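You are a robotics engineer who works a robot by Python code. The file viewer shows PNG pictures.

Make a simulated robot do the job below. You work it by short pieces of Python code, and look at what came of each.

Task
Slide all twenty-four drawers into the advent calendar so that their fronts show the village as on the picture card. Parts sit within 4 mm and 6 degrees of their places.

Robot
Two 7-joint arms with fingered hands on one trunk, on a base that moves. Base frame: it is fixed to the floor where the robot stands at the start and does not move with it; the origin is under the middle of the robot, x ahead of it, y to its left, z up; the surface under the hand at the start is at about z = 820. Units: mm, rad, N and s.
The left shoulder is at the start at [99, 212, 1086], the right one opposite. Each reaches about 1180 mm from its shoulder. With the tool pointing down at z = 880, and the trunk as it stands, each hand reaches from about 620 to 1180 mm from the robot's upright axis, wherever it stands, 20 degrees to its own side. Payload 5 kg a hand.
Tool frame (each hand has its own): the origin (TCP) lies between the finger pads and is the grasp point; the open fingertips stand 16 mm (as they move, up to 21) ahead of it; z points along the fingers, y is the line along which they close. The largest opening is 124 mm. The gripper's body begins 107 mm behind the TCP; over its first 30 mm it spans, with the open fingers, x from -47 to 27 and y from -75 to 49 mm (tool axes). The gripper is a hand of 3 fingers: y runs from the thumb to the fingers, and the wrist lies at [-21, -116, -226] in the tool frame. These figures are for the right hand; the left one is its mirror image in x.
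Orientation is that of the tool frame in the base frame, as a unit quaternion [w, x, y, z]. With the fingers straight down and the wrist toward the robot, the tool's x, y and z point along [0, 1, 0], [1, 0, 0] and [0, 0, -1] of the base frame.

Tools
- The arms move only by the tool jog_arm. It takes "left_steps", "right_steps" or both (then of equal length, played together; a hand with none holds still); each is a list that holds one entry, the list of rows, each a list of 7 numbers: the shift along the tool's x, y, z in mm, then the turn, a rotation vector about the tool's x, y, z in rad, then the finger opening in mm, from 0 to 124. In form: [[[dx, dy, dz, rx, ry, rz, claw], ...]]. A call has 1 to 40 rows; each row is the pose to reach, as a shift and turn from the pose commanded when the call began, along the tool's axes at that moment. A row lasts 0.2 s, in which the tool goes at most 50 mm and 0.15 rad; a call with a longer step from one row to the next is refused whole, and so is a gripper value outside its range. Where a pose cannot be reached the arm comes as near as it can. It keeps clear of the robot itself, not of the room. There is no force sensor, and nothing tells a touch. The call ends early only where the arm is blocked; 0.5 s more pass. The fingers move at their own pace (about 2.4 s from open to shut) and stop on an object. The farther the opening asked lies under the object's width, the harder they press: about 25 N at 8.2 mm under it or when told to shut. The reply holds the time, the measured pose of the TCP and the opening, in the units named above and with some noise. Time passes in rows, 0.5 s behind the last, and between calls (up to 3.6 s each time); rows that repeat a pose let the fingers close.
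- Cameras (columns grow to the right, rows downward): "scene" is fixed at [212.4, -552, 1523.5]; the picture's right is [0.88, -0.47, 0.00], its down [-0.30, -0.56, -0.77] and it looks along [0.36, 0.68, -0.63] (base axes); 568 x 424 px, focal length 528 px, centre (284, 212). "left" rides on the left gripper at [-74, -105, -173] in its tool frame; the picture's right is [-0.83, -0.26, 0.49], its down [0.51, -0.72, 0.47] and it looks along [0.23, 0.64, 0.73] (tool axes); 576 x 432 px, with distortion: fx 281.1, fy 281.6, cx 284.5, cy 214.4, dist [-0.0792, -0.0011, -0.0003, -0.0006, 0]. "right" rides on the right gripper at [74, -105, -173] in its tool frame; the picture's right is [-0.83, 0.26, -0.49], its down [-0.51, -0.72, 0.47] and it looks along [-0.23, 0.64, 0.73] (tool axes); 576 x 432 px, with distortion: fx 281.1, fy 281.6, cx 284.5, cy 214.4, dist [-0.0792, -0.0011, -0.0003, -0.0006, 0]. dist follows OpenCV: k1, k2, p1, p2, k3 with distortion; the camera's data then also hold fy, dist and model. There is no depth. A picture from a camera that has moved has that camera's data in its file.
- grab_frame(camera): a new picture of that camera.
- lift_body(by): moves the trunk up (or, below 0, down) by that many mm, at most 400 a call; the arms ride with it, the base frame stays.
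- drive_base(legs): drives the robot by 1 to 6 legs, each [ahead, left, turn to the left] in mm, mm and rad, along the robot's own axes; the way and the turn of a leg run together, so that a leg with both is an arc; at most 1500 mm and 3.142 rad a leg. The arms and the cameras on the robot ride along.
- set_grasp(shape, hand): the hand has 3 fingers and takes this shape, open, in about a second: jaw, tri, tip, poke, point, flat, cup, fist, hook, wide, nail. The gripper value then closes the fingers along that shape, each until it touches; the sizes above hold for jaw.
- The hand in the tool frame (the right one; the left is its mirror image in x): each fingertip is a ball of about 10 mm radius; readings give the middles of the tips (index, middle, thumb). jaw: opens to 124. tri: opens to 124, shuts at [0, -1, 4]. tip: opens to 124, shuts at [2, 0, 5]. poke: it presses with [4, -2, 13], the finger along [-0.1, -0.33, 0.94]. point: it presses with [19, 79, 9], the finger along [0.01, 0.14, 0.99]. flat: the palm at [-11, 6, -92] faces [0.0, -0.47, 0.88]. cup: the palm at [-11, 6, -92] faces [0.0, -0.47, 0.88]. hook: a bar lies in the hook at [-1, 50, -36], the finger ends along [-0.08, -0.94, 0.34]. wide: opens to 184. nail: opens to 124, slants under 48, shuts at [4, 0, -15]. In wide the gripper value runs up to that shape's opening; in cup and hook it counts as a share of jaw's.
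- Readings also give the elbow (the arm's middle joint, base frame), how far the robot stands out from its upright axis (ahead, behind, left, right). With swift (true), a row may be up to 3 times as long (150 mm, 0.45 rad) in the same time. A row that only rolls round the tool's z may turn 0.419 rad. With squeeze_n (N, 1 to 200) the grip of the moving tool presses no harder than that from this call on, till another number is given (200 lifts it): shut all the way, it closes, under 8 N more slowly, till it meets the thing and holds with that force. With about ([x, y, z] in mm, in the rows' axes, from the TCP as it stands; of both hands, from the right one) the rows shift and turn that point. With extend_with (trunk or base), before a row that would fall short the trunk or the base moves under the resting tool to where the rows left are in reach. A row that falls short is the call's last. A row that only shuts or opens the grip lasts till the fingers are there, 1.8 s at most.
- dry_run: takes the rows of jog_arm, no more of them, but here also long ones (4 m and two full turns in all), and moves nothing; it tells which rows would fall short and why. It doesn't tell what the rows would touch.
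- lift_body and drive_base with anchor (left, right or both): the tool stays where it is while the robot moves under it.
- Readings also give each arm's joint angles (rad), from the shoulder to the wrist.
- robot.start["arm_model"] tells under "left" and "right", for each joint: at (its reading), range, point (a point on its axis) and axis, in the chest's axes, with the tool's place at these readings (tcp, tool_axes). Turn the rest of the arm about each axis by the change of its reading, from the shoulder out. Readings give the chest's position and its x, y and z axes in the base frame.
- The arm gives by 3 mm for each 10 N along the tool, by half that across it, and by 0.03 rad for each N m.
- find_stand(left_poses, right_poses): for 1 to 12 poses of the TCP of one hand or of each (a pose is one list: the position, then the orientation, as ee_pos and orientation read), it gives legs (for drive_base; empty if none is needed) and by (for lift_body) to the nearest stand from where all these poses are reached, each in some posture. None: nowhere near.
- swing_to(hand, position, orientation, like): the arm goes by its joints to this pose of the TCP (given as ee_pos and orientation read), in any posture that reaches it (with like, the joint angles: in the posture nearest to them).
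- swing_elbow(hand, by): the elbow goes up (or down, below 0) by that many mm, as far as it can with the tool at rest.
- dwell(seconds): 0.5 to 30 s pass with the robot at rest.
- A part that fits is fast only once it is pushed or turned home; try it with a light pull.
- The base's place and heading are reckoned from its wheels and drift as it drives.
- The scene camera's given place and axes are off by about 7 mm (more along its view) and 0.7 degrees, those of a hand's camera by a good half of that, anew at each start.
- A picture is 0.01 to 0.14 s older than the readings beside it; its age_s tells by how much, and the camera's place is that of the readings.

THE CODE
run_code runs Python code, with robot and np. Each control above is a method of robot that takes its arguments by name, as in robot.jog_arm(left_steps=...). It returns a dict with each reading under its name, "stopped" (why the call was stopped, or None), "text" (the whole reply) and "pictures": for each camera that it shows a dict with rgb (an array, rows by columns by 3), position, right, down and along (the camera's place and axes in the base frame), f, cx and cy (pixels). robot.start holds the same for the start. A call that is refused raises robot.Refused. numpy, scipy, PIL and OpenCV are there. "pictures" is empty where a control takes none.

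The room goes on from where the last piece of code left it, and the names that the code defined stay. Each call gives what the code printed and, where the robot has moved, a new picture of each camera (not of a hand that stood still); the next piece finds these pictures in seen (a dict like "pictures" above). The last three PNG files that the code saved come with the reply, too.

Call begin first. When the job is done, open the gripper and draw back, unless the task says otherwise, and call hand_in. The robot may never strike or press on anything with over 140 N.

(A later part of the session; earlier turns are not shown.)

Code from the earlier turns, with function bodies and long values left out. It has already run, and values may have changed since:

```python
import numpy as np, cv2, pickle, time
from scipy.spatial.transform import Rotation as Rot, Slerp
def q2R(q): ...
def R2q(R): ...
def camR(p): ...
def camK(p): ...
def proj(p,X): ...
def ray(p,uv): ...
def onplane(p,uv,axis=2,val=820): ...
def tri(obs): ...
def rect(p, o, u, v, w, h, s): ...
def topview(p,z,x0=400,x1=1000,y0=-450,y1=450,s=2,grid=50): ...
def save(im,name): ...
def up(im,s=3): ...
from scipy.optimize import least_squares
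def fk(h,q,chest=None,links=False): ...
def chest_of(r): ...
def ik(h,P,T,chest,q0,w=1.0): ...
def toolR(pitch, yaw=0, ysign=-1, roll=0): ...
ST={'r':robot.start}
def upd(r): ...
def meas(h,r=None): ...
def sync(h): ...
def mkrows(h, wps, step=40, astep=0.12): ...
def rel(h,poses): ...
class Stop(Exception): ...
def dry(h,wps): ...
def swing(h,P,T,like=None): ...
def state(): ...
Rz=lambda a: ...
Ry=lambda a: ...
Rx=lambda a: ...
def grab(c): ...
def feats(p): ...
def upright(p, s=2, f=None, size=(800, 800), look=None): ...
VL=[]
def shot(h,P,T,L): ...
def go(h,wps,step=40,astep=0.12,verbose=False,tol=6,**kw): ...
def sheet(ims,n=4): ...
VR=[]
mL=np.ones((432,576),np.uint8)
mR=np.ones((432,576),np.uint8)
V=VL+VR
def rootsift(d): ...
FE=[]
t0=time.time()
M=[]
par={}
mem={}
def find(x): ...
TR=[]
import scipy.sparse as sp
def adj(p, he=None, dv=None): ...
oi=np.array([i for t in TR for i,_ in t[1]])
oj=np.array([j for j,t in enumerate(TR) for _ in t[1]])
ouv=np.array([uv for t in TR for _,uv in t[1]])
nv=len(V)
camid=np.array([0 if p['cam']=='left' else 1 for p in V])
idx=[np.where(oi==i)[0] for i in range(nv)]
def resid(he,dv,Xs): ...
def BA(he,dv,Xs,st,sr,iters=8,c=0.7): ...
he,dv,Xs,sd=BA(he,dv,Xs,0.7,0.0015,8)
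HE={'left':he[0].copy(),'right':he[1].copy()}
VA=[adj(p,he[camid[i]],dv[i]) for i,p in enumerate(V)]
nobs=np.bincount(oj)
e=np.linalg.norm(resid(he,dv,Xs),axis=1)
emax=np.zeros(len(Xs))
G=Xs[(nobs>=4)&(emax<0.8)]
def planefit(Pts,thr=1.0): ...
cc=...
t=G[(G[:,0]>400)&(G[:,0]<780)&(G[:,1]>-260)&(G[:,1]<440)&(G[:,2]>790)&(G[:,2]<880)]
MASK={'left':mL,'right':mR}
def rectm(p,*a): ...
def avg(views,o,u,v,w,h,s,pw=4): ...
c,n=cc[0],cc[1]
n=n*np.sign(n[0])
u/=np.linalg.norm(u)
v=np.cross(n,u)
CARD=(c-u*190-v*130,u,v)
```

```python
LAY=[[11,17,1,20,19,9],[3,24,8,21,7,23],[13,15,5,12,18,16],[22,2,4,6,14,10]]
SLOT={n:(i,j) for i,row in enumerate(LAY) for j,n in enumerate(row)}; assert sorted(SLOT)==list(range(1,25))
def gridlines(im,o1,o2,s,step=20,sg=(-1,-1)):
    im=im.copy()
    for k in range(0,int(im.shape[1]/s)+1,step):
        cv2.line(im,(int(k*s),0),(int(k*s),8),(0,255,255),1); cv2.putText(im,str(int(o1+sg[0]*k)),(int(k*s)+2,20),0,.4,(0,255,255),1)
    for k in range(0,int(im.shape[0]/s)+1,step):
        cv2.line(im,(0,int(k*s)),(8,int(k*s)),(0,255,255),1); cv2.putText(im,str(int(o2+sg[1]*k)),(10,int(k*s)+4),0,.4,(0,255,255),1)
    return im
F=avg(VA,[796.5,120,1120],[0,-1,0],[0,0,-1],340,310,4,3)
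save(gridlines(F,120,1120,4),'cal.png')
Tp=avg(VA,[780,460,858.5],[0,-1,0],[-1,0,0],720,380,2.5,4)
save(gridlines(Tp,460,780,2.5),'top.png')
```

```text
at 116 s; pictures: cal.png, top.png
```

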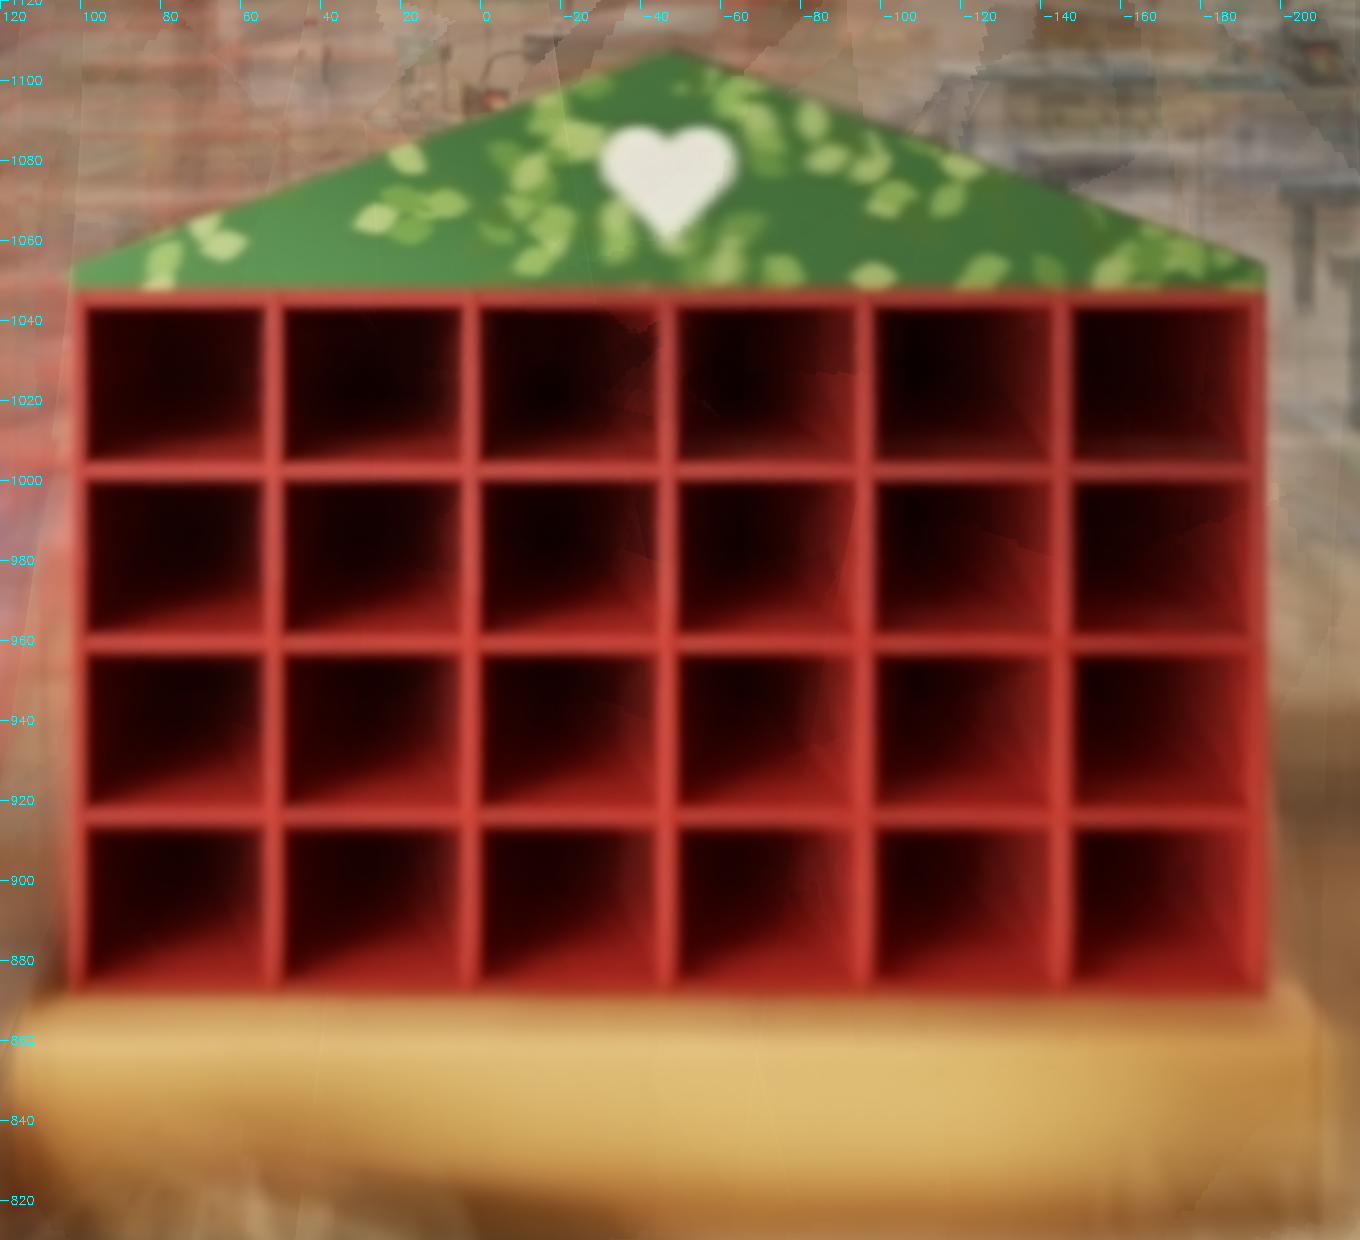

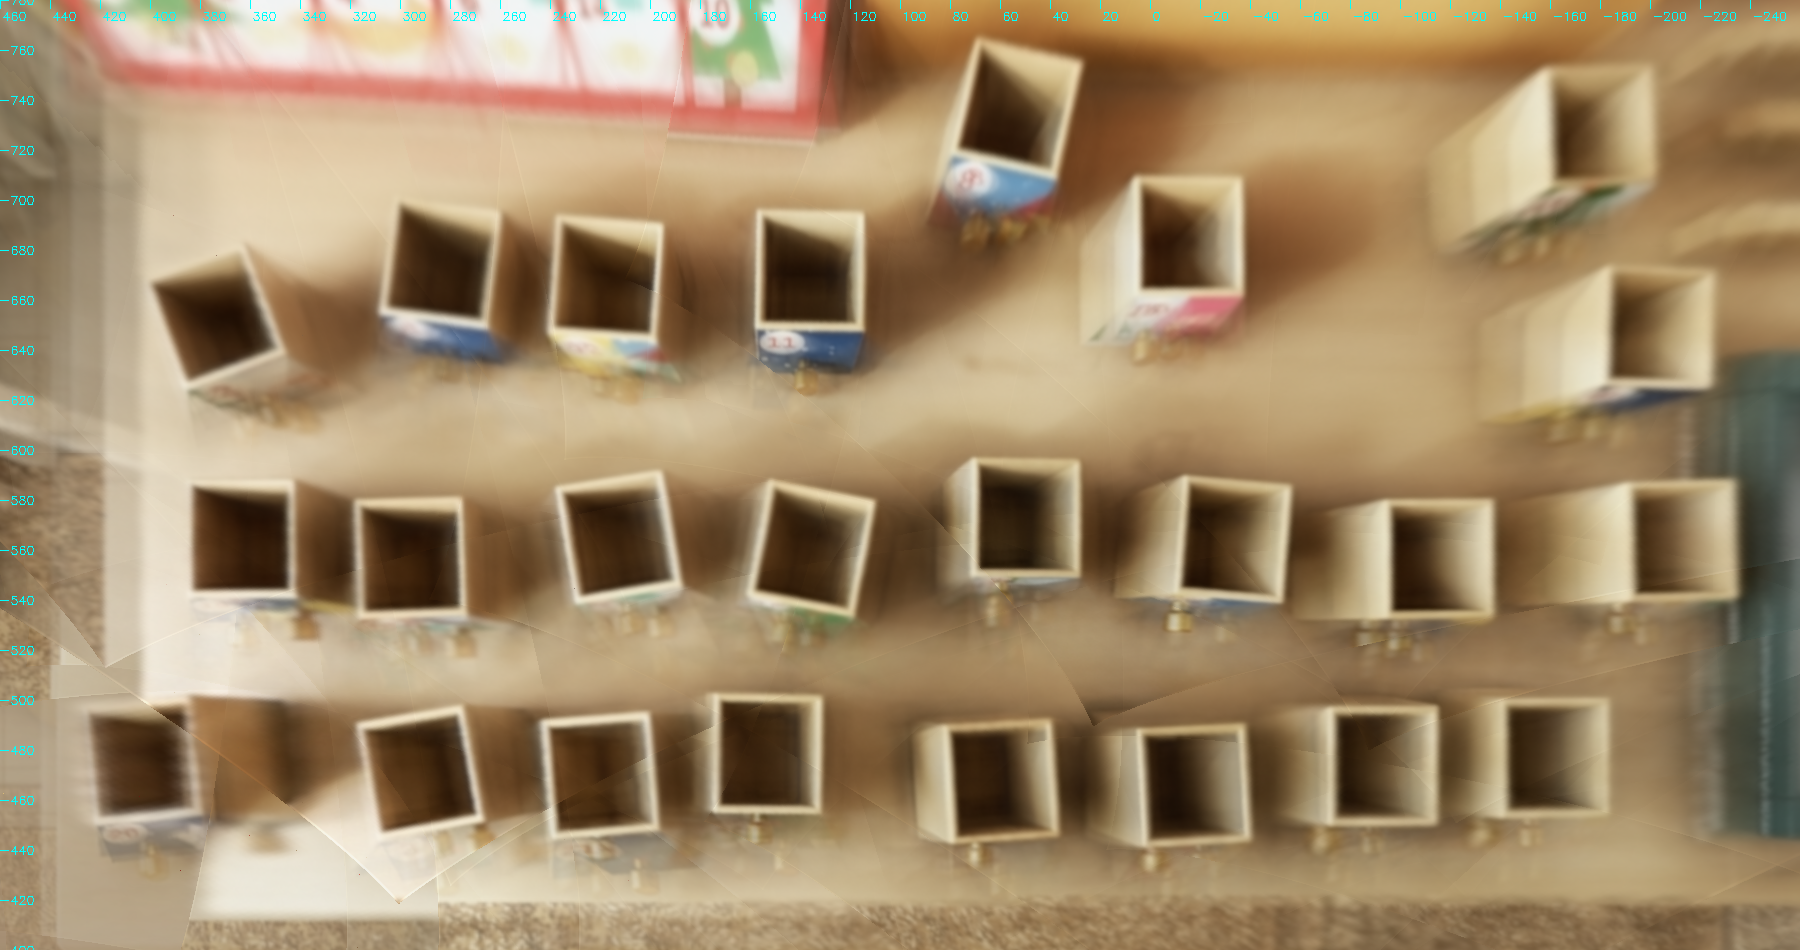

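```python
lib = r'''
from scipy.ndimage import map_coordinates, gaussian_filter1d
def fimg(p):
    if 'fi' not in p or p.get('fi_id')!=id(p['rgb']):
        p['fi']=p['rgb'].astype(np.float32); p['fi_id']=id(p['rgb'])
    return p['fi']
def findedges(p,X,D,Nn,pol,rng=3.0,mask=None,minc=6):
    # X pts, D 3D tangents, Nn 3D direction 'outward'; pol +1: brighter outward, -1 darker outward, 0 any
    uv=proj(p,X); t=proj(p,X+D*0.5)-uv; t/=np.linalg.norm(t,axis=1,keepdims=True)+1e-9
    n=np.c_[-t[:,1],t[:,0]]; o=proj(p,X+Nn*0.5)-uv; n*=np.where((o*n).sum(1)<0,-1,1)[:,None]
    s=np.arange(-rng-1.5,rng+1.51,0.25); prof=0
    for a in (-1,0,1):
        q=(uv[:,None]+s[None,:,None]*n[:,None]+a*t[:,None]).astype(np.float32)
        prof=prof+cv2.remap(fimg(p),q[...,0],q[...,1],cv2.INTER_CUBIC,borderMode=cv2.BORDER_REPLICATE)/3
    g=gaussian_filter1d(prof,1.6,axis=1,order=1)*4
    mag=np.sqrt((g**2).mean(-1)); lum=g.mean(-1)
    mag=np.where((pol[:,None]==0)|(lum*pol[:,None]>0),mag,0)
    pk=np.zeros_like(mag,bool); pk[:,1:-1]=(mag[:,1:-1]>mag[:,:-2])&(mag[:,1:-1]>=mag[:,2:])
    sc=mag*pk*np.exp(-.5*(s/(rng*.7))**2)*(np.abs(s)<=rng)
    k=np.clip(sc.argmax(1),1,len(s)-2); i=np.arange(len(k))
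    a,b,c=mag[i,k-1],mag[i,k],mag[i,k+1]
    off=s[k]+0.25*np.clip(0.5*(a-c)/(a-2*b+c-1e-9),-1,1)
    H,Wd=p['rgb'].shape[:2]
    ok=(sc.max(1)>0)&(b>minc)&(uv[:,0]>4)&(uv[:,0]<Wd-5)&(uv[:,1]>4)&(uv[:,1]<H-5)&((X-p['position'])@p['along']>30)
    if mask is not None: ok&=mask[np.clip(uv[:,1].round().astype(int),0,H-1),np.clip(uv[:,0].round().astype(int),0,Wd-1)]>0
    return uv+off[:,None]*n,n,np.where(ok,np.minimum(b/20,1.),0)
def raybox(C,X,Pb,Rb,lo,hi,eps=0.3):
    # True where the segment C->X passes through the box
    c=(C-Pb)@Rb; d=(X-Pb)@Rb-c; d=np.where(np.abs(d)<1e-9,1e-9,d)
    t1=(np.array(lo)-c)/d; t2=(np.array(hi)-c)/d
    tn=np.minimum(t1,t2).max(1); tf=np.maximum(t1,t2).min(1)
    L=np.linalg.norm(d,axis=1)
    return (tn<tf)&(tf>0)&(tn<1-eps/L)
# drawer frame: origin = middle of the bottom front edge, x to the back, y left, z up
DIM=dict(w=42.5,d=47.5,h=37.,t=2.5,tf=3.)
def dr_edges(dim,n=8):
    w,d,h,t,tf=dim['w']/2,dim['d'],dim['h'],dim['t'],dim['tf']
    E=[] # a,b,outward,face normals n1,n2,kind
    ex,ey,ez=np.eye(3)
    for sy in (1,-1):
        E+=[([0,sy*w,h],[d,sy*w,h],sy*ey,ez,'o'),([0,sy*w,0],[d,sy*w,0],sy*ey,-ez,'b'),([0,sy*w,0],[0,sy*w,h],sy*ey,-ex,'f'),([d,sy*w,0],[d,sy*w,h],sy*ey,ex,'v'),
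            ([tf,sy*(w-t),h],[d-t,sy*(w-t),h],-sy*ey,ez,'i')]
    E+=[([0,-w,h],[0,w,h],-ex,ez,'f'),([0,-w,0],[0,w,0],-ex,-ez,'fb'),([d,-w,h],[d,w,h],ex,ez,'o'),([tf,-w+t,h],[tf,w-t,h],ex,ez,'i'),([d-t,-w+t,h],[d-t,w-t,h],-ex,ez,'i')]
    u=np.linspace(.12,.88,n)[:,None]
    X=np.vstack([np.array(a)+(np.array(b)-np.array(a))*u for a,b,*_ in E])
    D=np.repeat([(np.array(b)-np.array(a))/np.linalg.norm(np.array(b)-np.array(a)) for a,b,*_ in E],n,0)
    return X,D,np.repeat([e[2] for e in E],n,0),np.repeat([e[3] for e in E],n,0),np.repeat([e[4] for e in E],n),np.repeat(np.arange(len(E)),n)
def dr_obs(p,P,R,dim,rng,others=(),mask=None,n=8):
    X,D,N1,N2,K,I=dr_edges(dim,n); c=(p['position']-P)@R; v=c-X; v/=np.linalg.norm(v,axis=1,keepdims=True)
    a=(v*N1).sum(1); b=(v*N2).sum(1)
    sil=(a>0)!=(b>0)
    vis=np.where(K=='i',(b>0.2)&(a<-0.03),(sil&(np.maximum(a,b)>0.2))|((K=='f')&(a>0.2)&(b>0.1)))
    vis&=~raybox(c,X,np.zeros(3),np.eye(3),[-17,-8,4.5],[-1,8,20.5])
    Xw=X@R.T+P
    for Po,Ro,lo,hi in others: vis&=~raybox(p['position'],Xw,Po,Ro,lo,hi)
    pol=np.where(K=='i',-1,0)
    uv,nn,w=findedges(p,Xw,D@R.T,N1@R.T,pol,rng,mask)
    return uv,nn,w*vis
CAL=dict(x=796.5,y=-46.8,z=959.0,yaw=0.,py=49.22,pz=43.25,t=4.)
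def cal_edges(c,n=4):
    X=[];D=[];N=[]; u=np.linspace(-.3,.3,n)
    for i in range(4):
        for j in range(6):
            y=(2.5-j)*c['py']; z=(1.5-i)*c['pz']; hw=(c['py']-c['t'])/2; hh=(c['pz']-c['t'])/2
            for s in (1,-1):
                for a in u:
                    X.append([0,y+s*hw,z+a*2*hh]); D.append([0,0,1]); N.append([0,-s,0])
                    X.append([0,y+a*2*hw,z+s*hh]); D.append([0,1,0]); N.append([0,0,-s])
    R=Rz(c['yaw']); cell=np.repeat(np.arange(24),4*n)
    return np.array(X)@R.T+[c['x'],c['y'],c['z']],np.array(D)@R.T,np.array(N)@R.T,cell
def cal_obs(p,c,rng,mask=None,others=()):
    X,D,N,cell=cal_edges(c); v=p['position']-X; v/=np.linalg.norm(v,axis=1,keepdims=True)
    vis=((v*N).sum(1)<-0.02)&(v[:,0]<-0.4)
    for Po,Ro,lo,hi in others: vis&=~raybox(p['position'],X,Po,Ro,lo,hi)
    uv,n,w=findedges(p,X,D,N,-np.ones(len(X)),rng,mask)
    return uv,n,w*vis
'''
open('lib4.py','w').write(lib); exec(lib)
for p in VA: fimg(p)
keys=list(CAL); views=[p for p in VA if np.linalg.norm(p['position']-[796,-47,959])<520]
for rng in (3,2,1.5):
    O=[cal_obs(p,CAL,rng,MASK[p['cam']]) for p in views]
    def f(x):
        X=cal_edges(dict(zip(keys,x)))[0]
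        return np.concatenate([(((proj(p,X)-uv)*n).sum(1)*w)[w>0] for p,(uv,n,w) in zip(views,O)])
    s=least_squares(f,[CAL[k] for k in keys],loss='cauchy',f_scale=.3); CAL=dict(zip(keys,map(float,s.x))); print({k:round(v,2) for k,v in CAL.items()},len(s.fun),np.median(np.abs(s.fun)))
X,D,N,_=cal_edges(CAL)
for p,(uv,n,w) in zip(views,O):
    r=((proj(p,X)-uv)*n).sum(1); 
    print(p['cam'],p['position'].round(),[ (round(float(np.median(r[m])),2),int(m.sum())) if m.sum()>5 else None for m in [(w>0)&(N[:,1]>.5),(w>0)&(N[:,1]<-.5),(w>0)&(N[:,2]<-.5),(w>0)&(N[:,2]>.5)]])
```

```text
{'x': 795.73, 'y': -46.81, 'z': 959.39, 'yaw': -0.0, 'py': 49.23, 'pz': 43.22, 't': 5.01} 2491 0.1674140816196208
{'x': 795.73, 'y': -46.81, 'z': 959.4, 'yaw': -0.0, 'py': 49.23, 'pz': 43.22, 't': 5.02} 2490 0.17245994429340838
{'x': 795.73, 'y': -46.82, 'z': 959.4, 'yaw': -0.0, 'py': 49.23, 'pz': 43.22, 't': 5.02} 2490 0.17289326253950998
left [ 483.  314. 1148.] [None, (0.13, 56), (0.19, 41), None]
left [ 519.  274. 1212.] [None, (0.2, 75), (0.26, 55), None]
left [ 486.  251. 1199.] [None, (0.04, 48), (0.21, 46), None]
left [ 509.  206. 1173.] [None, (-0.04, 17), (0.05, 11), None]
left [ 489.  102. 1142.] [None, (-0.01, 72), (0.22, 78), None]
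left [ 530.  150. 1068.] [None, (0.0, 52), (0.18, 36), None]
left [ 530.   70. 1118.] [None, (-0.04, 62), (0.21, 58), None]
left [ 506.  -24. 1177.] [(0.33, 25), (-0.06, 46), (0.3, 79), None]
left [ 480.  -27. 1133.] [(0.59, 19), None, (0.11, 26), None]
left [ 470.  -40. 1133.] [(0.63, 16), (-0.1, 11), (0.25, 28), None]
left [ 341. -102. 1070.] [(0.47, 25), None, (0.15, 33), None]
left [ 322.   13. 1070.] [None, None, (-0.06, 9), None]
left [ 348.   80. 1070.] [None, None, None, None]
left [ 459.  187. 1122.] [None, (-0.06, 33), (0.1, 34), None]
left [ 405.  173. 1101.] [None, (-0.15, 96), (0.1, 94), None]
right [ 409. -344. 1133.] [(-0.37, 63), None, (-0.43, 66), None]
right [ 507. -386. 1089.] [(-0.42, 40), None, (-0.39, 35), None]
right [ 503. -158. 1134.] [(-0.02, 63), None, (-0.19, 72), None]
right [ 492.  -28. 1177.] [(-0.07, 26), (0.16, 37), (-0.16, 77), None]
right [ 484. -156. 1136.] [(0.09, 16), None, (-0.13, 32), None]
right [ 472. -248. 1165.] [(-0.3, 17), None, (-0.22, 30), None]
right [ 338. -202. 1071.] [(-0.38, 20), None, (-0.44, 25), None]
right [ 319.  -97. 1072.] [None, (-0.12, 16), (-0.22, 28), None]
right [ 435. -123. 1124.] [(0.16, 47), None, (-0.03, 45), None]
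right [ 484.   51. 1162.] [None, (0.11, 20), (-0.21, 45), None]
right [ 510.  189. 1158.] [None, (-0.02, 30), (-0.12, 20), None]
right [ 401. -181. 1100.] [(-0.06, 80), None, (-0.24, 93), None]
right [ 527. -168. 1252.] [(-0.11, 76), None, (-0.13, 82), None]
at 116 s; pictures: none, as the robot has not moved
```

```python
GAM=[2.2]
def findedges(p,X,D,Nn,pol,rng=3.0,mask=None,minc=6):
    uv=proj(p,X); t=proj(p,X+D*0.5)-uv; t/=np.linalg.norm(t,axis=1,keepdims=True)+1e-9
    n=np.c_[-t[:,1],t[:,0]]; o=proj(p,X+Nn*0.5)-uv; n*=np.where((o*n).sum(1)<0,-1,1)[:,None]
    s=np.arange(-rng-1.5,rng+1.51,0.25); prof=0
    if p.get('lin_g')!=GAM[0]: p['lin']=((p['rgb']/255.)**GAM[0]).astype(np.float32); p['lin_g']=GAM[0]
    for a in (-1,0,1):
        q=(uv[:,None]+s[None,:,None]*n[:,None]+a*t[:,None]).astype(np.float32)
        prof=prof+cv2.remap(p['lin'],q[...,0],q[...,1],cv2.INTER_CUBIC,borderMode=cv2.BORDER_REPLICATE)/3
    g=gaussian_filter1d(prof,1.6,axis=1,order=1)*4
    mag=np.sqrt((g**2).mean(-1)); lum=g.mean(-1)
    g2=gaussian_filter1d(255*np.maximum(prof,1e-5)**(1/GAM[0]),1.6,axis=1,order=1)*4; mag2=np.sqrt((g2**2).mean(-1))
    mag=np.where((pol[:,None]==0)|(lum*pol[:,None]>0),mag,0)
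    pk=np.zeros_like(mag,bool); pk[:,1:-1]=(mag[:,1:-1]>mag[:,:-2])&(mag[:,1:-1]>=mag[:,2:])
    sc=np.sqrt(mag2)*pk*np.exp(-.5*(s/(rng*.7))**2)*(np.abs(s)<=rng)
    k=np.clip(sc.argmax(1),1,len(s)-2); i=np.arange(len(k))
    a,b,c=mag[i,k-1],mag[i,k],mag[i,k+1]
    off=s[k]+0.25*np.clip(0.5*(a-c)/(a-2*b+c-1e-12),-1,1); b=mag2[i,k]
    H,Wd=p['rgb'].shape[:2]
    ok=(sc.max(1)>0)&(b>minc)&(uv[:,0]>4)&(uv[:,0]<Wd-5)&(uv[:,1]>4)&(uv[:,1]<H-5)&((X-p['position'])@p['along']>30)
    if mask is not None: ok&=mask[np.clip(uv[:,1].round().astype(int),0,H-1),np.clip(uv[:,0].round().astype(int),0,Wd-1)]>0
    return uv+off[:,None]*n,n,np.where(ok,np.minimum(b/20,1.),0)
for gm in (1.6,2.2,3.0):
  GAM[0]=gm
  for rng in (2,1.5):
    O=[cal_obs(p,CAL,rng,MASK[p['cam']]) for p in views]
    s=least_squares(f,[CAL[k] for k in keys],loss='cauchy',f_scale=.3); CAL=dict(zip(keys,map(float,s.x)))
  print(gm,{k:round(v,2) for k,v in CAL.items()},len(s.fun),np.median(np.abs(s.fun)))
  X,D,N,_=cal_edges(CAL)
  if gm==2.2:
   for p,(uv,n,w) in zip(views,O):
    r=((proj(p,X)-uv)*n).sum(1); 
    print(p['cam'],p['position'].round(),[ (round(float(np.median(r[m])),2),int(m.sum())) if m.sum()>5 else None for m in [(w>0)&(N[:,1]>.5),(w>0)&(N[:,1]<-.5),(w>0)&(N[:,2]<-.5),(w>0)&(N[:,2]>.5)]])
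GAM[0]=2.2
# first guess of the drawers from the top view: front-left, front-right rim corners in px
px={20:((97,826),(200,815)),3:((380,838),(485,822)),24:((552,838),(660,831)),22:((712,812),(822,813)),21:((952,842),(1060,836)),5:((1143,846),(1252,841)),17:((1330,825),(1438,825)),4:((1503,816),(1610,816)),
19:((190,598),(298,598)),18:((358,618),(466,617)),14:((577,603),(682,587)),13:((748,597),(853,617)),16:((974,576),(1081,577)),23:((1177,597),(1284,603)),7:((1387,618),(1495,618)),6:((1630,601),(1739,599)),
2:((187,390),(285,352)),1:((380,316),(487,326)),12:((548,333),(656,340)),11:((756,330),(864,331)),8:((950,152),(1054,174)),15:((1136,296),(1244,296)),9:((1607,384),(1712,389)),10:((1550,186),(1657,184))}
DR={}
for n_,(a,b) in px.items():
    A=np.array([780-a[1]/2.5,460-a[0]/2.5]); B=np.array([780-b[1]/2.5,460-b[0]/2.5]); m=(A+B)/2; d=A-B
    DR[n_]=np.array([m[0],m[1],np.degrees(np.arctan2(-d[0],d[1]))])
ZT=821.5
def box_of(n_): return (np.array([DR[n_][0],DR[n_][1],ZT]),Rz(DR[n_][2]),[-1,-DIM['w']/2-1,0],[DIM['d']+1,DIM['w']/2+1,DIM['h']+1])
def gather(n_,views,rng):
    P,R,_,_=box_of(n_); oth=[box_of(m) for m in DR if m!=n_ and np.linalg.norm(DR[m][:2]-DR[n_][:2])<150]
    out=[]
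    for p in views:
        if np.linalg.norm(p['position']-P)>400 or (P-p['position'])@p['along']<80: continue
        uv,nn,w=dr_obs(p,P,R,DIM,rng,oth,MASK[p['cam']])
        if (w>0).sum()>8: out.append((p,uv[w>0],nn[w>0],w[w>0],np.where(w>0)[0]))
    return out
def dres(O,X,x,zt):
    Xw=X@Rz(x[2]).T+[x[0],x[1],zt]
    return np.concatenate([((proj(p,Xw[i])-uv)*nn).sum(1)*w for p,uv,nn,w,i in O])
for rng in (3,2,1.5):
    OO={n_:gather(n_,VA,rng) for n_ in DR}; X=dr_edges(DIM)[0]
    for n_ in DR: DR[n_]=least_squares(lambda x:dres(OO[n_],X,x,ZT),DR[n_],loss='cauchy',f_scale=.3).x
    def g(y):
        dim=dict(zip(('w','d','h','t','tf'),y[:5])); X=dr_edges(dim)[0]
        return np.concatenate([dres(OO[n_],X,DR[n_]+[y[6]*np.cos(np.radians(DR[n_][2])),y[6]*np.sin(np.radians(DR[n_][2])),0],y[5]) for n_ in DR])
    s=least_squares(g,[DIM[k] for k in ('w','d','h','t','tf')]+[ZT,0],loss='cauchy',f_scale=.3)
    DIM=dict(zip(('w','d','h','t','tf'),map(float,s.x[:5]))); ZT=s.x[5]
    for n_ in DR: DR[n_][0]+=s.x[6]
    print(s.x,len(s.fun),np.median(np.abs(s.fun)))
for n_ in DR: print(n_,DR[n_],len(OO[n_]))
```

```text
1.6 {'x': 795.91, 'y': -46.76, 'z': 959.38, 'yaw': -0.02, 'py': 49.21, 'pz': 43.21, 't': 4.37} 2492 0.1490265572796518
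2.2 {'x': 796.03, 'y': -46.71, 'z': 959.35, 'yaw': -0.03, 'py': 49.2, 'pz': 43.2, 't': 3.93} 2492 0.14933313300339385
left [ 483.  314. 1148.] [None, (0.18, 56), (0.03, 41), None]
left [ 519.  274. 1212.] [None, (0.21, 76), (0.06, 55), None]
left [ 486.  251. 1199.] [None, (0.17, 48), (-0.06, 46), None]
left [ 509.  206. 1173.] [None, (-0.03, 17), (-0.14, 11), None]
left [ 489.  102. 1142.] [None, (0.02, 72), (0.16, 77), None]
left [ 530.  150. 1068.] [None, (-0.1, 52), (0.06, 36), None]
left [ 530.   70. 1118.] [None, (-0.12, 62), (0.15, 58), None]
left [ 506.  -24. 1177.] [(0.26, 25), (-0.06, 46), (0.31, 78), None]
left [ 480.  -27. 1133.] [(0.53, 19), None, (0.1, 26), None]
left [ 470.  -40. 1133.] [(0.54, 16), (-0.26, 11), (0.26, 28), None]
left [ 341. -102. 1070.] [(0.52, 25), None, (0.21, 33), None]
left [ 322.   13. 1070.] [None, None, (0.04, 10), None]
left [ 348.   80. 1070.] [None, None, None, None]
left [ 459.  187. 1122.] [None, (-0.08, 34), (0.08, 34), None]
left [ 405.  173. 1101.] [None, (-0.02, 96), (0.06, 93), None]
right [ 409. -344. 1133.] [(-0.37, 63), None, (-0.31, 66), None]
right [ 507. -386. 1089.] [(-0.53, 40), None, (-0.28, 35), None]
right [ 503. -158. 1134.] [(-0.07, 63), None, (-0.1, 72), None]
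right [ 492.  -28. 1177.] [(-0.17, 26), (0.15, 37), (-0.12, 77), None]
right [ 484. -156. 1136.] [(0.13, 16), None, (-0.02, 32), None]
right [ 472. -248. 1165.] [(-0.32, 17), None, (-0.16, 29), None]
right [ 338. -202. 1071.] [(-0.33, 20), None, (-0.3, 26), None]
right [ 319.  -97. 1072.] [None, (-0.09, 16), (-0.13, 28), None]
right [ 435. -123. 1124.] [(0.19, 47), None, (0.1, 45), None]
right [ 484.   51. 1162.] [None, (0.12, 21), (-0.14, 45), None]
right [ 510.  189. 1158.] [None, (-0.01, 31), (-0.12, 20), None]
right [ 401. -181. 1100.] [(0.03, 80), None, (-0.12, 93), None]
right [ 527. -168. 1252.] [(-0.27, 76), None, (-0.04, 82), None]
3.0 {'x': 796.13, 'y': -46.66, 'z': 959.33, 'yaw': -0.03, 'py': 49.19, 'pz': 43.19, 't': 3.49} 2485 0.15573134642401584
[ 42.96  47.65  37.08   2.07   2.76 821.3    0.04] 10843 0.21499948649084305
[ 43.16  47.73  36.94   2.22   2.79 821.37  -0.02] 10675 0.17846081996374696
[ 43.21  47.74  36.91   2.26   2.8  821.38  -0.  ] 10488 0.17365311273139106
20 [452.03 400.59   6.24] 2
3 [447.23 287.44  10.58] 7
24 [445.95 217.68   4.77] 9
22 [454.53 153.28  -0.9 ] 10
21 [443.62  57.98   3.72] 9
5 [441.93 -18.92   3.24] 10
17 [449.58 -93.26   0.18] 11
4 [ 452.81 -162.4     0.6 ] 10
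19 [540.57 363.08   1.18] 8
18 [532.86 294.8    2.06] 10
14 [541.77 208.44   9.47] 13
13 [537.15 139.76 -10.73] 14
16 [548.99  49.54  -0.1 ] 18
23 [540.32 -31.29  -4.48] 19
7 [ 532.46 -115.79    0.52] 15
6 [ 539.74 -213.35    1.54] 9
2 [631.2  365.61  20.89] 7
1 [651.37 286.65  -7.5 ] 5
12 [644.73 218.93  -3.84] 7
11 [648.02 136.37  -0.93] 6
8 [713.43  58.44 -12.11] 4
15 [661.44 -15.8    0.65] 11
9 [ 625.03 -202.72   -1.82] 9
10 [ 705.47 -180.67    2.43] 3
at 116 s; pictures: none, as the robot has not moved
```

```python
CAL.update(t=4.0); DIM.update(w=43.2,h=37.1,d=47.8); ZT=821.3
def cam(c):
    return adj(grab(c),HE[c])
W=toolR(42,0,-1)
go('left',[([560,80,1000],W,44)],verbose=True)
HV=[]
for P,T in (([540,-130,1010],toolR(45,30,1)),([600,-90,1060],toolR(60,60,1))):
    t=dry('right',[(np.array(P),T,None)])['text']; print(t)
    if t.startswith('every'):
        go('right',[(P,T,None)],verbose=True); HV.append(cam('right')); print(HV[-1]['position'])
HV.append(cam('left'))
Pm,Tm=meas('left'); tips=np.array(ST['r']['left_fingertips'])@Tm.T+Pm; print(ST['r']['left_fingertips'])
ims=[]
for p in HV:
    q=upright(p,f=1200,size=(650,650),look=Pm+Tm@[0,0,-30]); im=q['rgb'].copy()
    for t in tips: cv2.circle(im,tuple(proj(q,t).round().astype(int)),int(10*q['f']/np.linalg.norm(t-q['position'])),(0,255,0),1)
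    ims.append(im)
save(np.hstack(ims),'hand.png')
```

```text
left at [ 560.1   81.2 1002.2] err [0.1 1.2 2.2] [-0.1  -0.16 -0.05] gap 44.3
every row is in reach
right fingertips at the last pose, as now bent (base frame): [[495.0, -163.0, 1054.0], [510.0, -156.0, 1069.0], [500.0, -130.0, 1007.0]]
right at [ 539.1 -130.3 1011.8] err [-0.9 -0.3  1.8] [ 0.19 -0.12 -0.08] gap 0.0
[ 440.47 -307.67 1080.6 ]
every row is in reach
right fingertips at the last pose, as now bent (base frame): [[584.0, -129.0, 1117.0], [596.0, -113.0, 1127.0], [565.0, -110.0, 1067.0]]
right at [ 600.8  -89.4 1058.9] err [ 0.8  0.6 -1.1] [-0.04  0.27 -0.07] gap 0.0
[ 616.5  -272.45 1171.52]
[[-1.2, 32.3, 5.5], [12.7, -3.8, -55.5], [0.2, -32.9, 3.9]]
at 123 s; pictures: scene, right, left, hand.png
```

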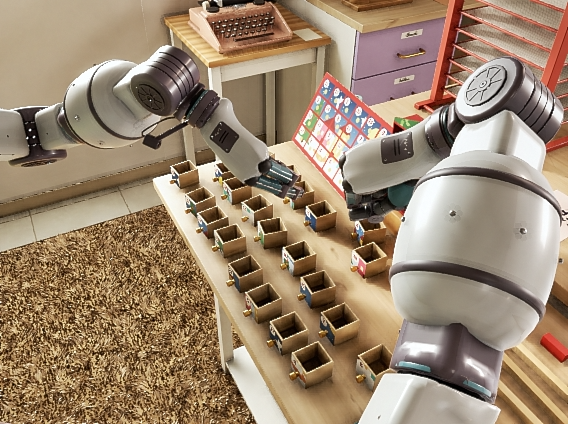

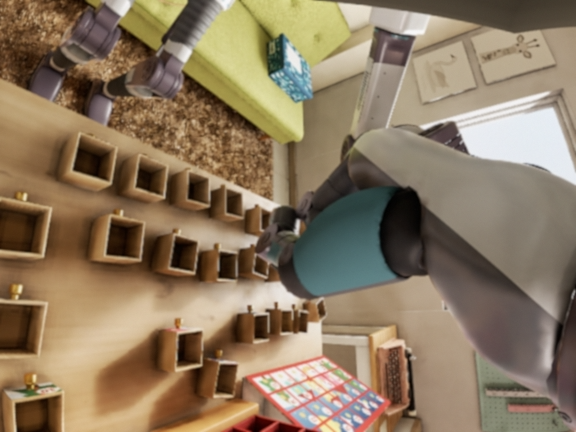

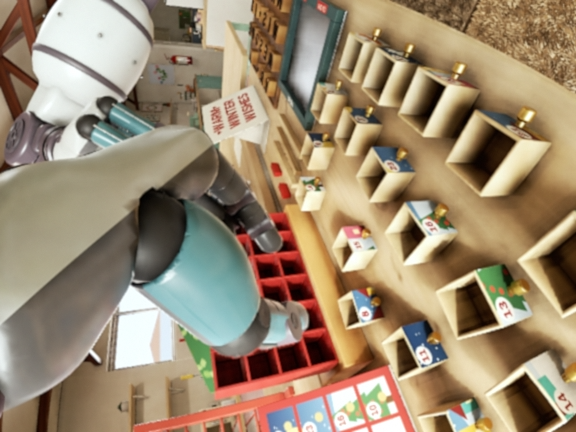

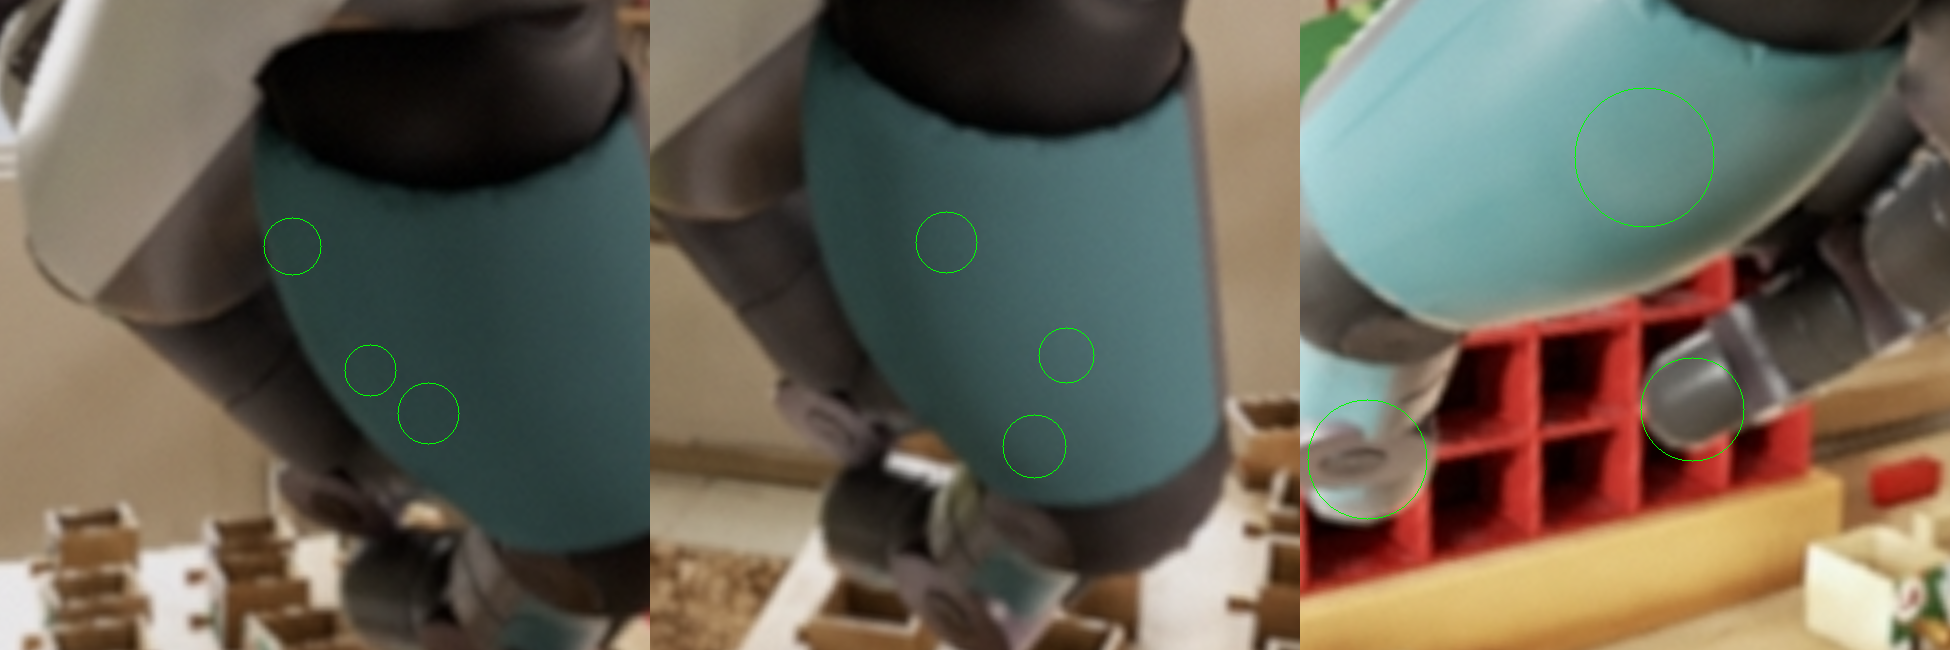

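```python
def camtool(h):
    L=VL if h=='left' else VR; ts=[];Rs=[]
    for p in L:
        P,T=meas(h,p['r']); ts.append(T.T@(p['position']-P)); Rs.append(T.T@camR(p))
    t=np.mean(ts,0); R=Rot.from_matrix(Rs).mean().as_matrix(); return t,R,np.std(ts,0)
CT={h:camtool(h) for h in ('left','right')}; print(CT)
def obs_pose(h,X,az,el,dist,off=33,roll=0):
    # camera at dist from X, looking along azimuth az, elevation -el; hand 'off' degrees above the line of sight
    d=Rz(az)@Ry(el)@[1,0,0]; C=np.array(X,float)-dist*d
    B=Rz(az)@Ry(el)@Rx(roll)@Ry(-off)   # x along, z up
    a,l,u=B.T
    Rc=np.c_[u,np.cross(a,u),a] if h=='right' else np.c_[-u,np.cross(a,-u),a]
    t,R,_=CT[h]; T=Rc@R.T; return C-T@t,T
HV=[]
go('right',[([520,-220,1080],toolR(45,20,1),None)])
for az,el,dist in ((75,15,380),(90,35,380)):
    P,T=obs_pose('right',Pm+Tm@[0,0,-30],az,el,dist); print(P)
    t=dry('right',[(np.array(P),T,None)])['text']; print(t)
    if t.startswith('every'):
        go('right',[(P,T,None)],verbose=True); HV.append(cam('right')); print(HV[-1]['position'],ST['r']['right_elbow'])
ims=[]
for p in HV:
    q=upright(p,f=1600,size=(900,800),look=Pm+Tm@[0,0,-50]); im=q['rgb'].copy()
    for t in tips: cv2.circle(im,tuple(proj(q,t).round().astype(int)),int(10*q['f']/np.linalg.norm(t-q['position'])),(0,255,0),1)
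    ims.append(im)
if ims: save(np.hstack(ims),'hand.png')
```

```text
{'left': (array([ -73.27, -104.45, -174.37]), array([[-0.83,  0.51,  0.23],
       [-0.26, -0.72,  0.64],
       [ 0.49,  0.47,  0.73]]), array([0.86, 0.61, 0.6 ])), 'right': (array([  72.74, -105.61, -173.27]), array([[-0.83, -0.51, -0.23],
       [ 0.26, -0.72,  0.64],
       [-0.49,  0.47,  0.73]]), array([0.48, 0.66, 1.14]))}
[ 535.51  -92.86 1188.02]
every row is in reach
right fingertips at the last pose, as now bent (base frame): [[488.0, -144.0, 1196.0], [500.0, -149.0, 1213.0], [496.0, -90.0, 1179.0]]
right at [ 534.5  -93.  1188.6] err [-1.01 -0.14  0.58] [ 0.03  0.02 -0.17] gap 0.0
[ 441.83 -275.73 1119.96] [162.9, -551.8, 956.5]
[ 580.15  -20.64 1235.08]
every row is in reach
right fingertips at the last pose, as now bent (base frame): [[548.0, -76.0, 1263.0], [561.0, -71.0, 1281.0], [541.0, -31.0, 1230.0]]
right at [ 581.7  -19.  1234.1] err [ 1.55  1.64 -0.98] [0.18 0.06 0.11] gap 0.0
[ 540.13 -229.58 1236.73] [309.6, -478.4, 1064.7]
at 129 s; pictures: scene, right, hand.png
```

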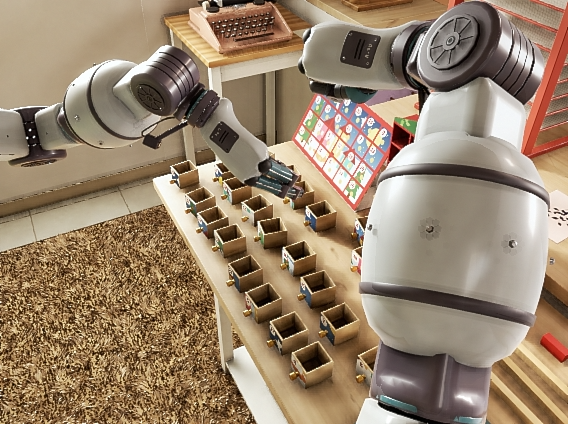

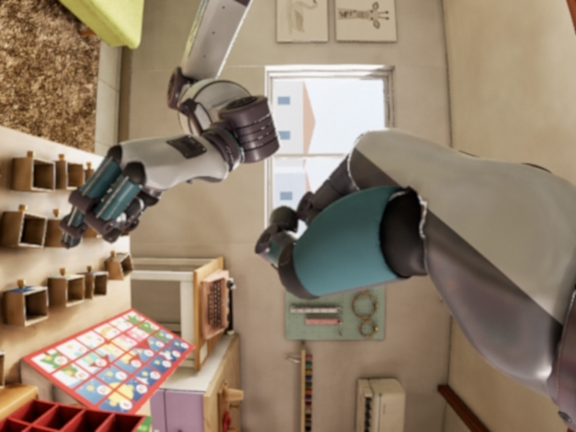

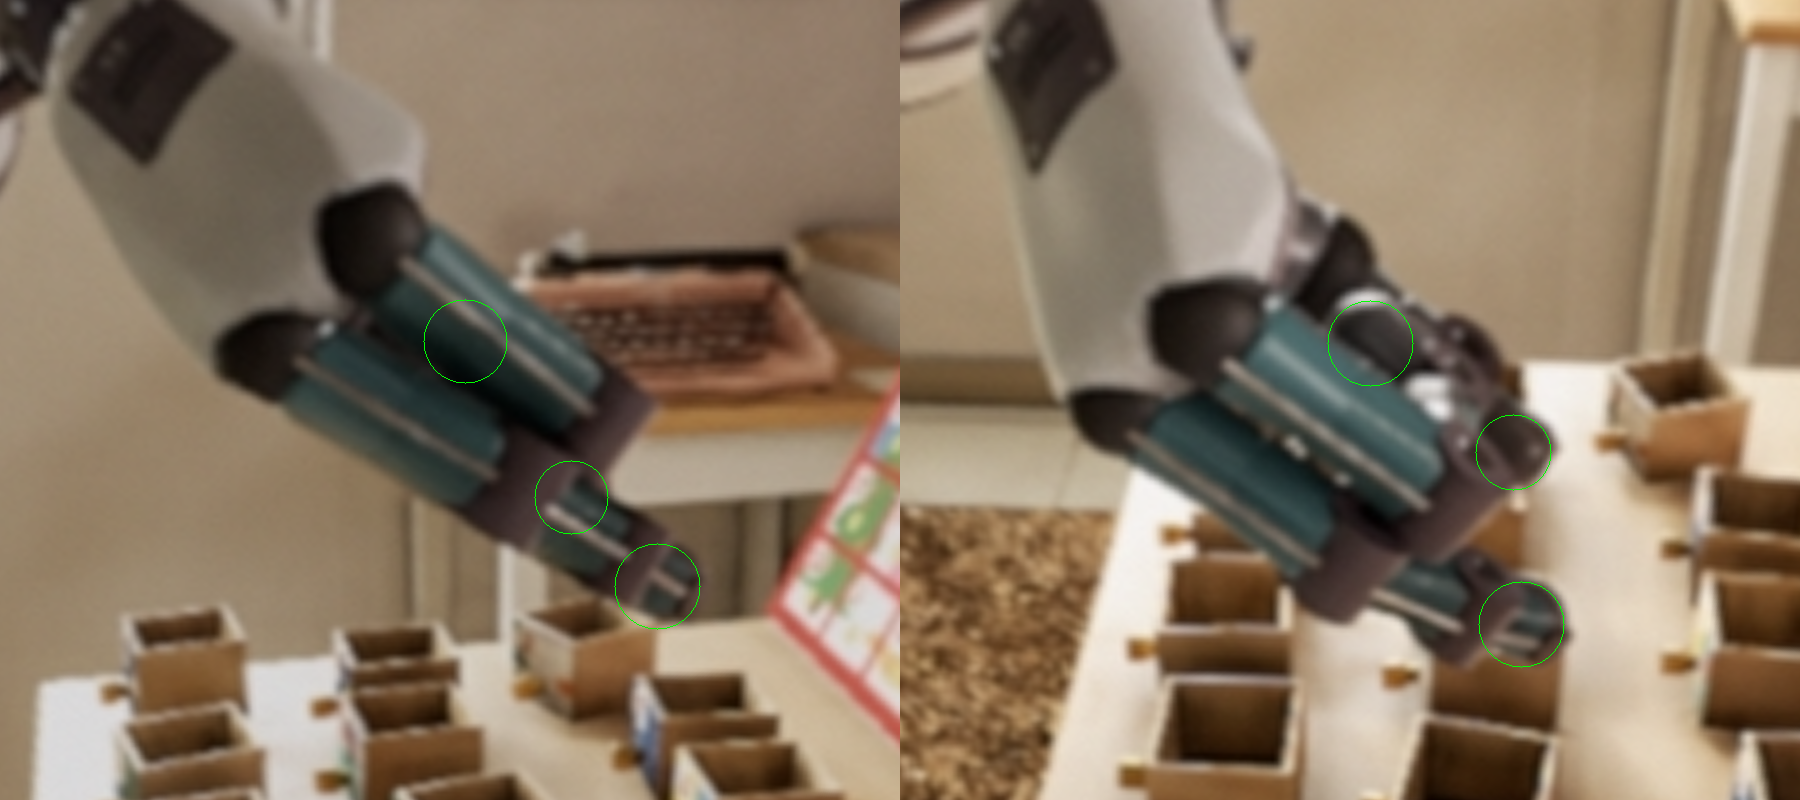

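```python
qs=[upright(p,f=1600,size=(900,800),look=Pm+Tm@[0,0,-50]) for p in HV]
for a,b in (((655,408),(1440-900,548)),((690,598),(1558-900,635)),((505,540),(1322-900,615))):
    X,e=tri([(qs[0],np.array(a,float)),(qs[1],np.array(b,float))]); print(X-Pm,Tm.T@(X-Pm),e)
print('tips',tips-Pm)
cmdL=[([520,400,1050],toolR(55,30,-1)),([640,400,1020],toolR(60,40,-1)),([640,330,1000],toolR(60,25,-1)),([520,350,970],toolR(60,25,-1)),([500,200,980],toolR(60,20,-1)),([600,250,1060],toolR(45,0,-1)),([680,330,1080],toolR(45,35,-1)),([720,380,1080],toolR(70,45,-1)),([650,300,1050],toolR(85,60,-1)),([600,200,1030],toolR(90,30,-1)),
([650,130,1040],toolR(70,10,-1)),([680,80,1060],toolR(50,25,-1)),([700,50,1000],toolR(45,0,-1)),([700,-30,1050],toolR(45,0,-1)),([690,0,1080],toolR(55,40,-1)),([640,-50,1000],toolR(70,30,-1)),
([600,-100,980],toolR(80,20,-1)),([520,-100,960],toolR(60,35,-1)),([500,0,960],toolR(60,30,-1)),([520,80,950],toolR(55,25,-1,15)),([560,50,1000],toolR(80,0,-1,-15)),([600,100,1100],toolR(35,10,-1,-20)),([520,250,1000],toolR(85,10,-1))]
# true TCP from BA camera, using nominal mount
t0_=np.array([-74,-105,-173.]); R0_=CT['left'][1]
A=[];B=[];C=[];Dd=[]
for i,p in enumerate(VL):
    q=adj(p,None,dv[i]); T=camR(q)@R0_.T; P=q['position']-T@t0_
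    Tc=camR(p)@R0_.T; Pc=p['position']-Tc@t0_
    Pf,Tf=fk('left',p['r']['left_joint angles'],chest_of(p['r']))
    for L,(Pp,Tp_) in ((A,meas('left',p['r'])),(B,cmdL[i]),(C,(Pc,Tc)),(Dd,(Pf,Tf))):
        L.append(np.r_[P-Pp,np.degrees(Rot.from_matrix(T@Tp_.T).as_rotvec())])
for nme,L in (('reading',A),('command',B),('camdata',C),('fk',Dd)): print(nme,np.mean(L,0),np.std(L,0))
```

```text
[-15.24 -73.91  48.23] [ 25.7   74.01 -43.39] [7.4, 7.56]
[ 11.86 -30.8   -8.54] [ 1.53 30.78 14.59] [0.16, 0.16]
[-39.47 -58.01  17.96] [-13.    58.07 -41.28] [1.89, 1.84]
tips [[  3.27 -32.31  -4.5 ]
 [-32.87   3.91  46.48]
 [  3.07  32.89  -2.51]]
reading [ 0.23 -0.49  1.53  0.    0.   -0.  ] [0.56 0.47 0.65 0.06 0.07 0.07]
command [ 0.34 -0.34  2.48 -0.05  0.05 -0.05] [0.57 0.46 0.56 0.12 0.1  0.1 ]
camdata [ 0.02 -0.03  0.03 -0.   -0.    0.  ] [0.63 0.5  0.56 0.05 0.05 0.05]
fk [ 0.22 -0.39  1.58  0.02 -0.    0.02] [0.61 0.88 0.87 0.05 0.07 0.06]
at 129 s; pictures: none, as the robot has not moved
```

```python
PARK=([430,-400,1130],toolR(45,0,1))
go('right',[([520,-200,1200],toolR(30,30,1),None),(PARK[0],PARK[1],None)],verbose=True)
PITCH=42; GS=9.; GH=27.
TIP=np.array([-0.5,0,4.6])  # middle between the two tip balls, tool frame
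def grasp_pose(n_,dy=0):
    x,y,yaw=DR[n_]; T=toolR(PITCH,yaw,-1); c=np.array([x,y,ZT])+Rz(yaw)@[GS,dy,GH]
    return c-T@TIP,T
def overlay(p,boxes=(),cal=True,look=None,f=1500,size=(700,600),pts=None):
    q=upright(p,f=f,size=size,look=look); im=q['rgb'].copy()
    def line(a,b,col):
        u=proj(q,np.array([a,b]))
        if np.abs(u).max()<5000: cv2.line(im,tuple((u[0]*8).round().astype(int)),tuple((u[1]*8).round().astype(int)),col,1,cv2.LINE_AA,3)
    for P,R in boxes:
        w,d,h=DIM['w']/2,DIM['d'],DIM['h']; C=np.array([[x,y,z] for x in (0,d) for y in (-w,w) for z in (0,h)])@R.T+P
        for i in range(8):
            for b in (1,2,4):
                if not i&b: line(C[i],C[i|b],(0,255,0))
    if cal:
        for i in range(4):
            for j in range(6):
                c=slot(i,j); hw=(CAL['py']-4)/2; hh=CAL['pz']-4
                C=[c+[0,hw,0],c+[0,hw,hh],c+[0,-hw,hh],c+[0,-hw,0]]
                for k in range(4): line(C[k],C[(k+1)%4],(0,255,255))
    if pts is not None and len(pts):
        for u in proj(q,p['position']+100*ray(p,pts)): cv2.circle(im,tuple(u.round().astype(int)),2,(255,0,255),-1)
    return im
def slot(i,j): return np.array([CAL['x'],CAL['y']+(2.5-j)*CAL['py'],CAL['z']+(1.5-i)*CAL['pz']-(CAL['pz']-4)/2])
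GAM[0]=2.2; CAL=dict(x=796.03,y=-46.71,z=959.35,yaw=0.,py=49.2,pz=43.2,t=4.0)
n=15
Pg,Tg=grasp_pose(n)
r=go('left',[(Pg+[-20,0,90],Tg,60),(Pg+[-5,0,35],Tg,60,20)],verbose=True); print(r['left_elbow'],r['left_fingertips'])
p=cam('left'); P,R,_,_=box_of(n)
save(np.hstack([overlay(p,[(P,R)],look=P+[10,0,30]),overlay(p,[],False,look=P+[10,0,30])]),'o.png')
```

```text
right at [ 429.1 -400.4 1130.2] err [-0.9 -0.4  0.2] [ 0.06 -0.43  0.15] gap 0.0
left at [662.5 -16.4 888.5] err [ 0.14 -0.67  1.75] [-0.25  0.1  -0.38] gap 58.2
[238.5, 418.2, 896.3] [[0.6, 40.3, 5.9], [12.7, -3.8, -55.5], [0.1, -41.8, 4.8]]
at 133 s; pictures: scene, right, left, o.png
```

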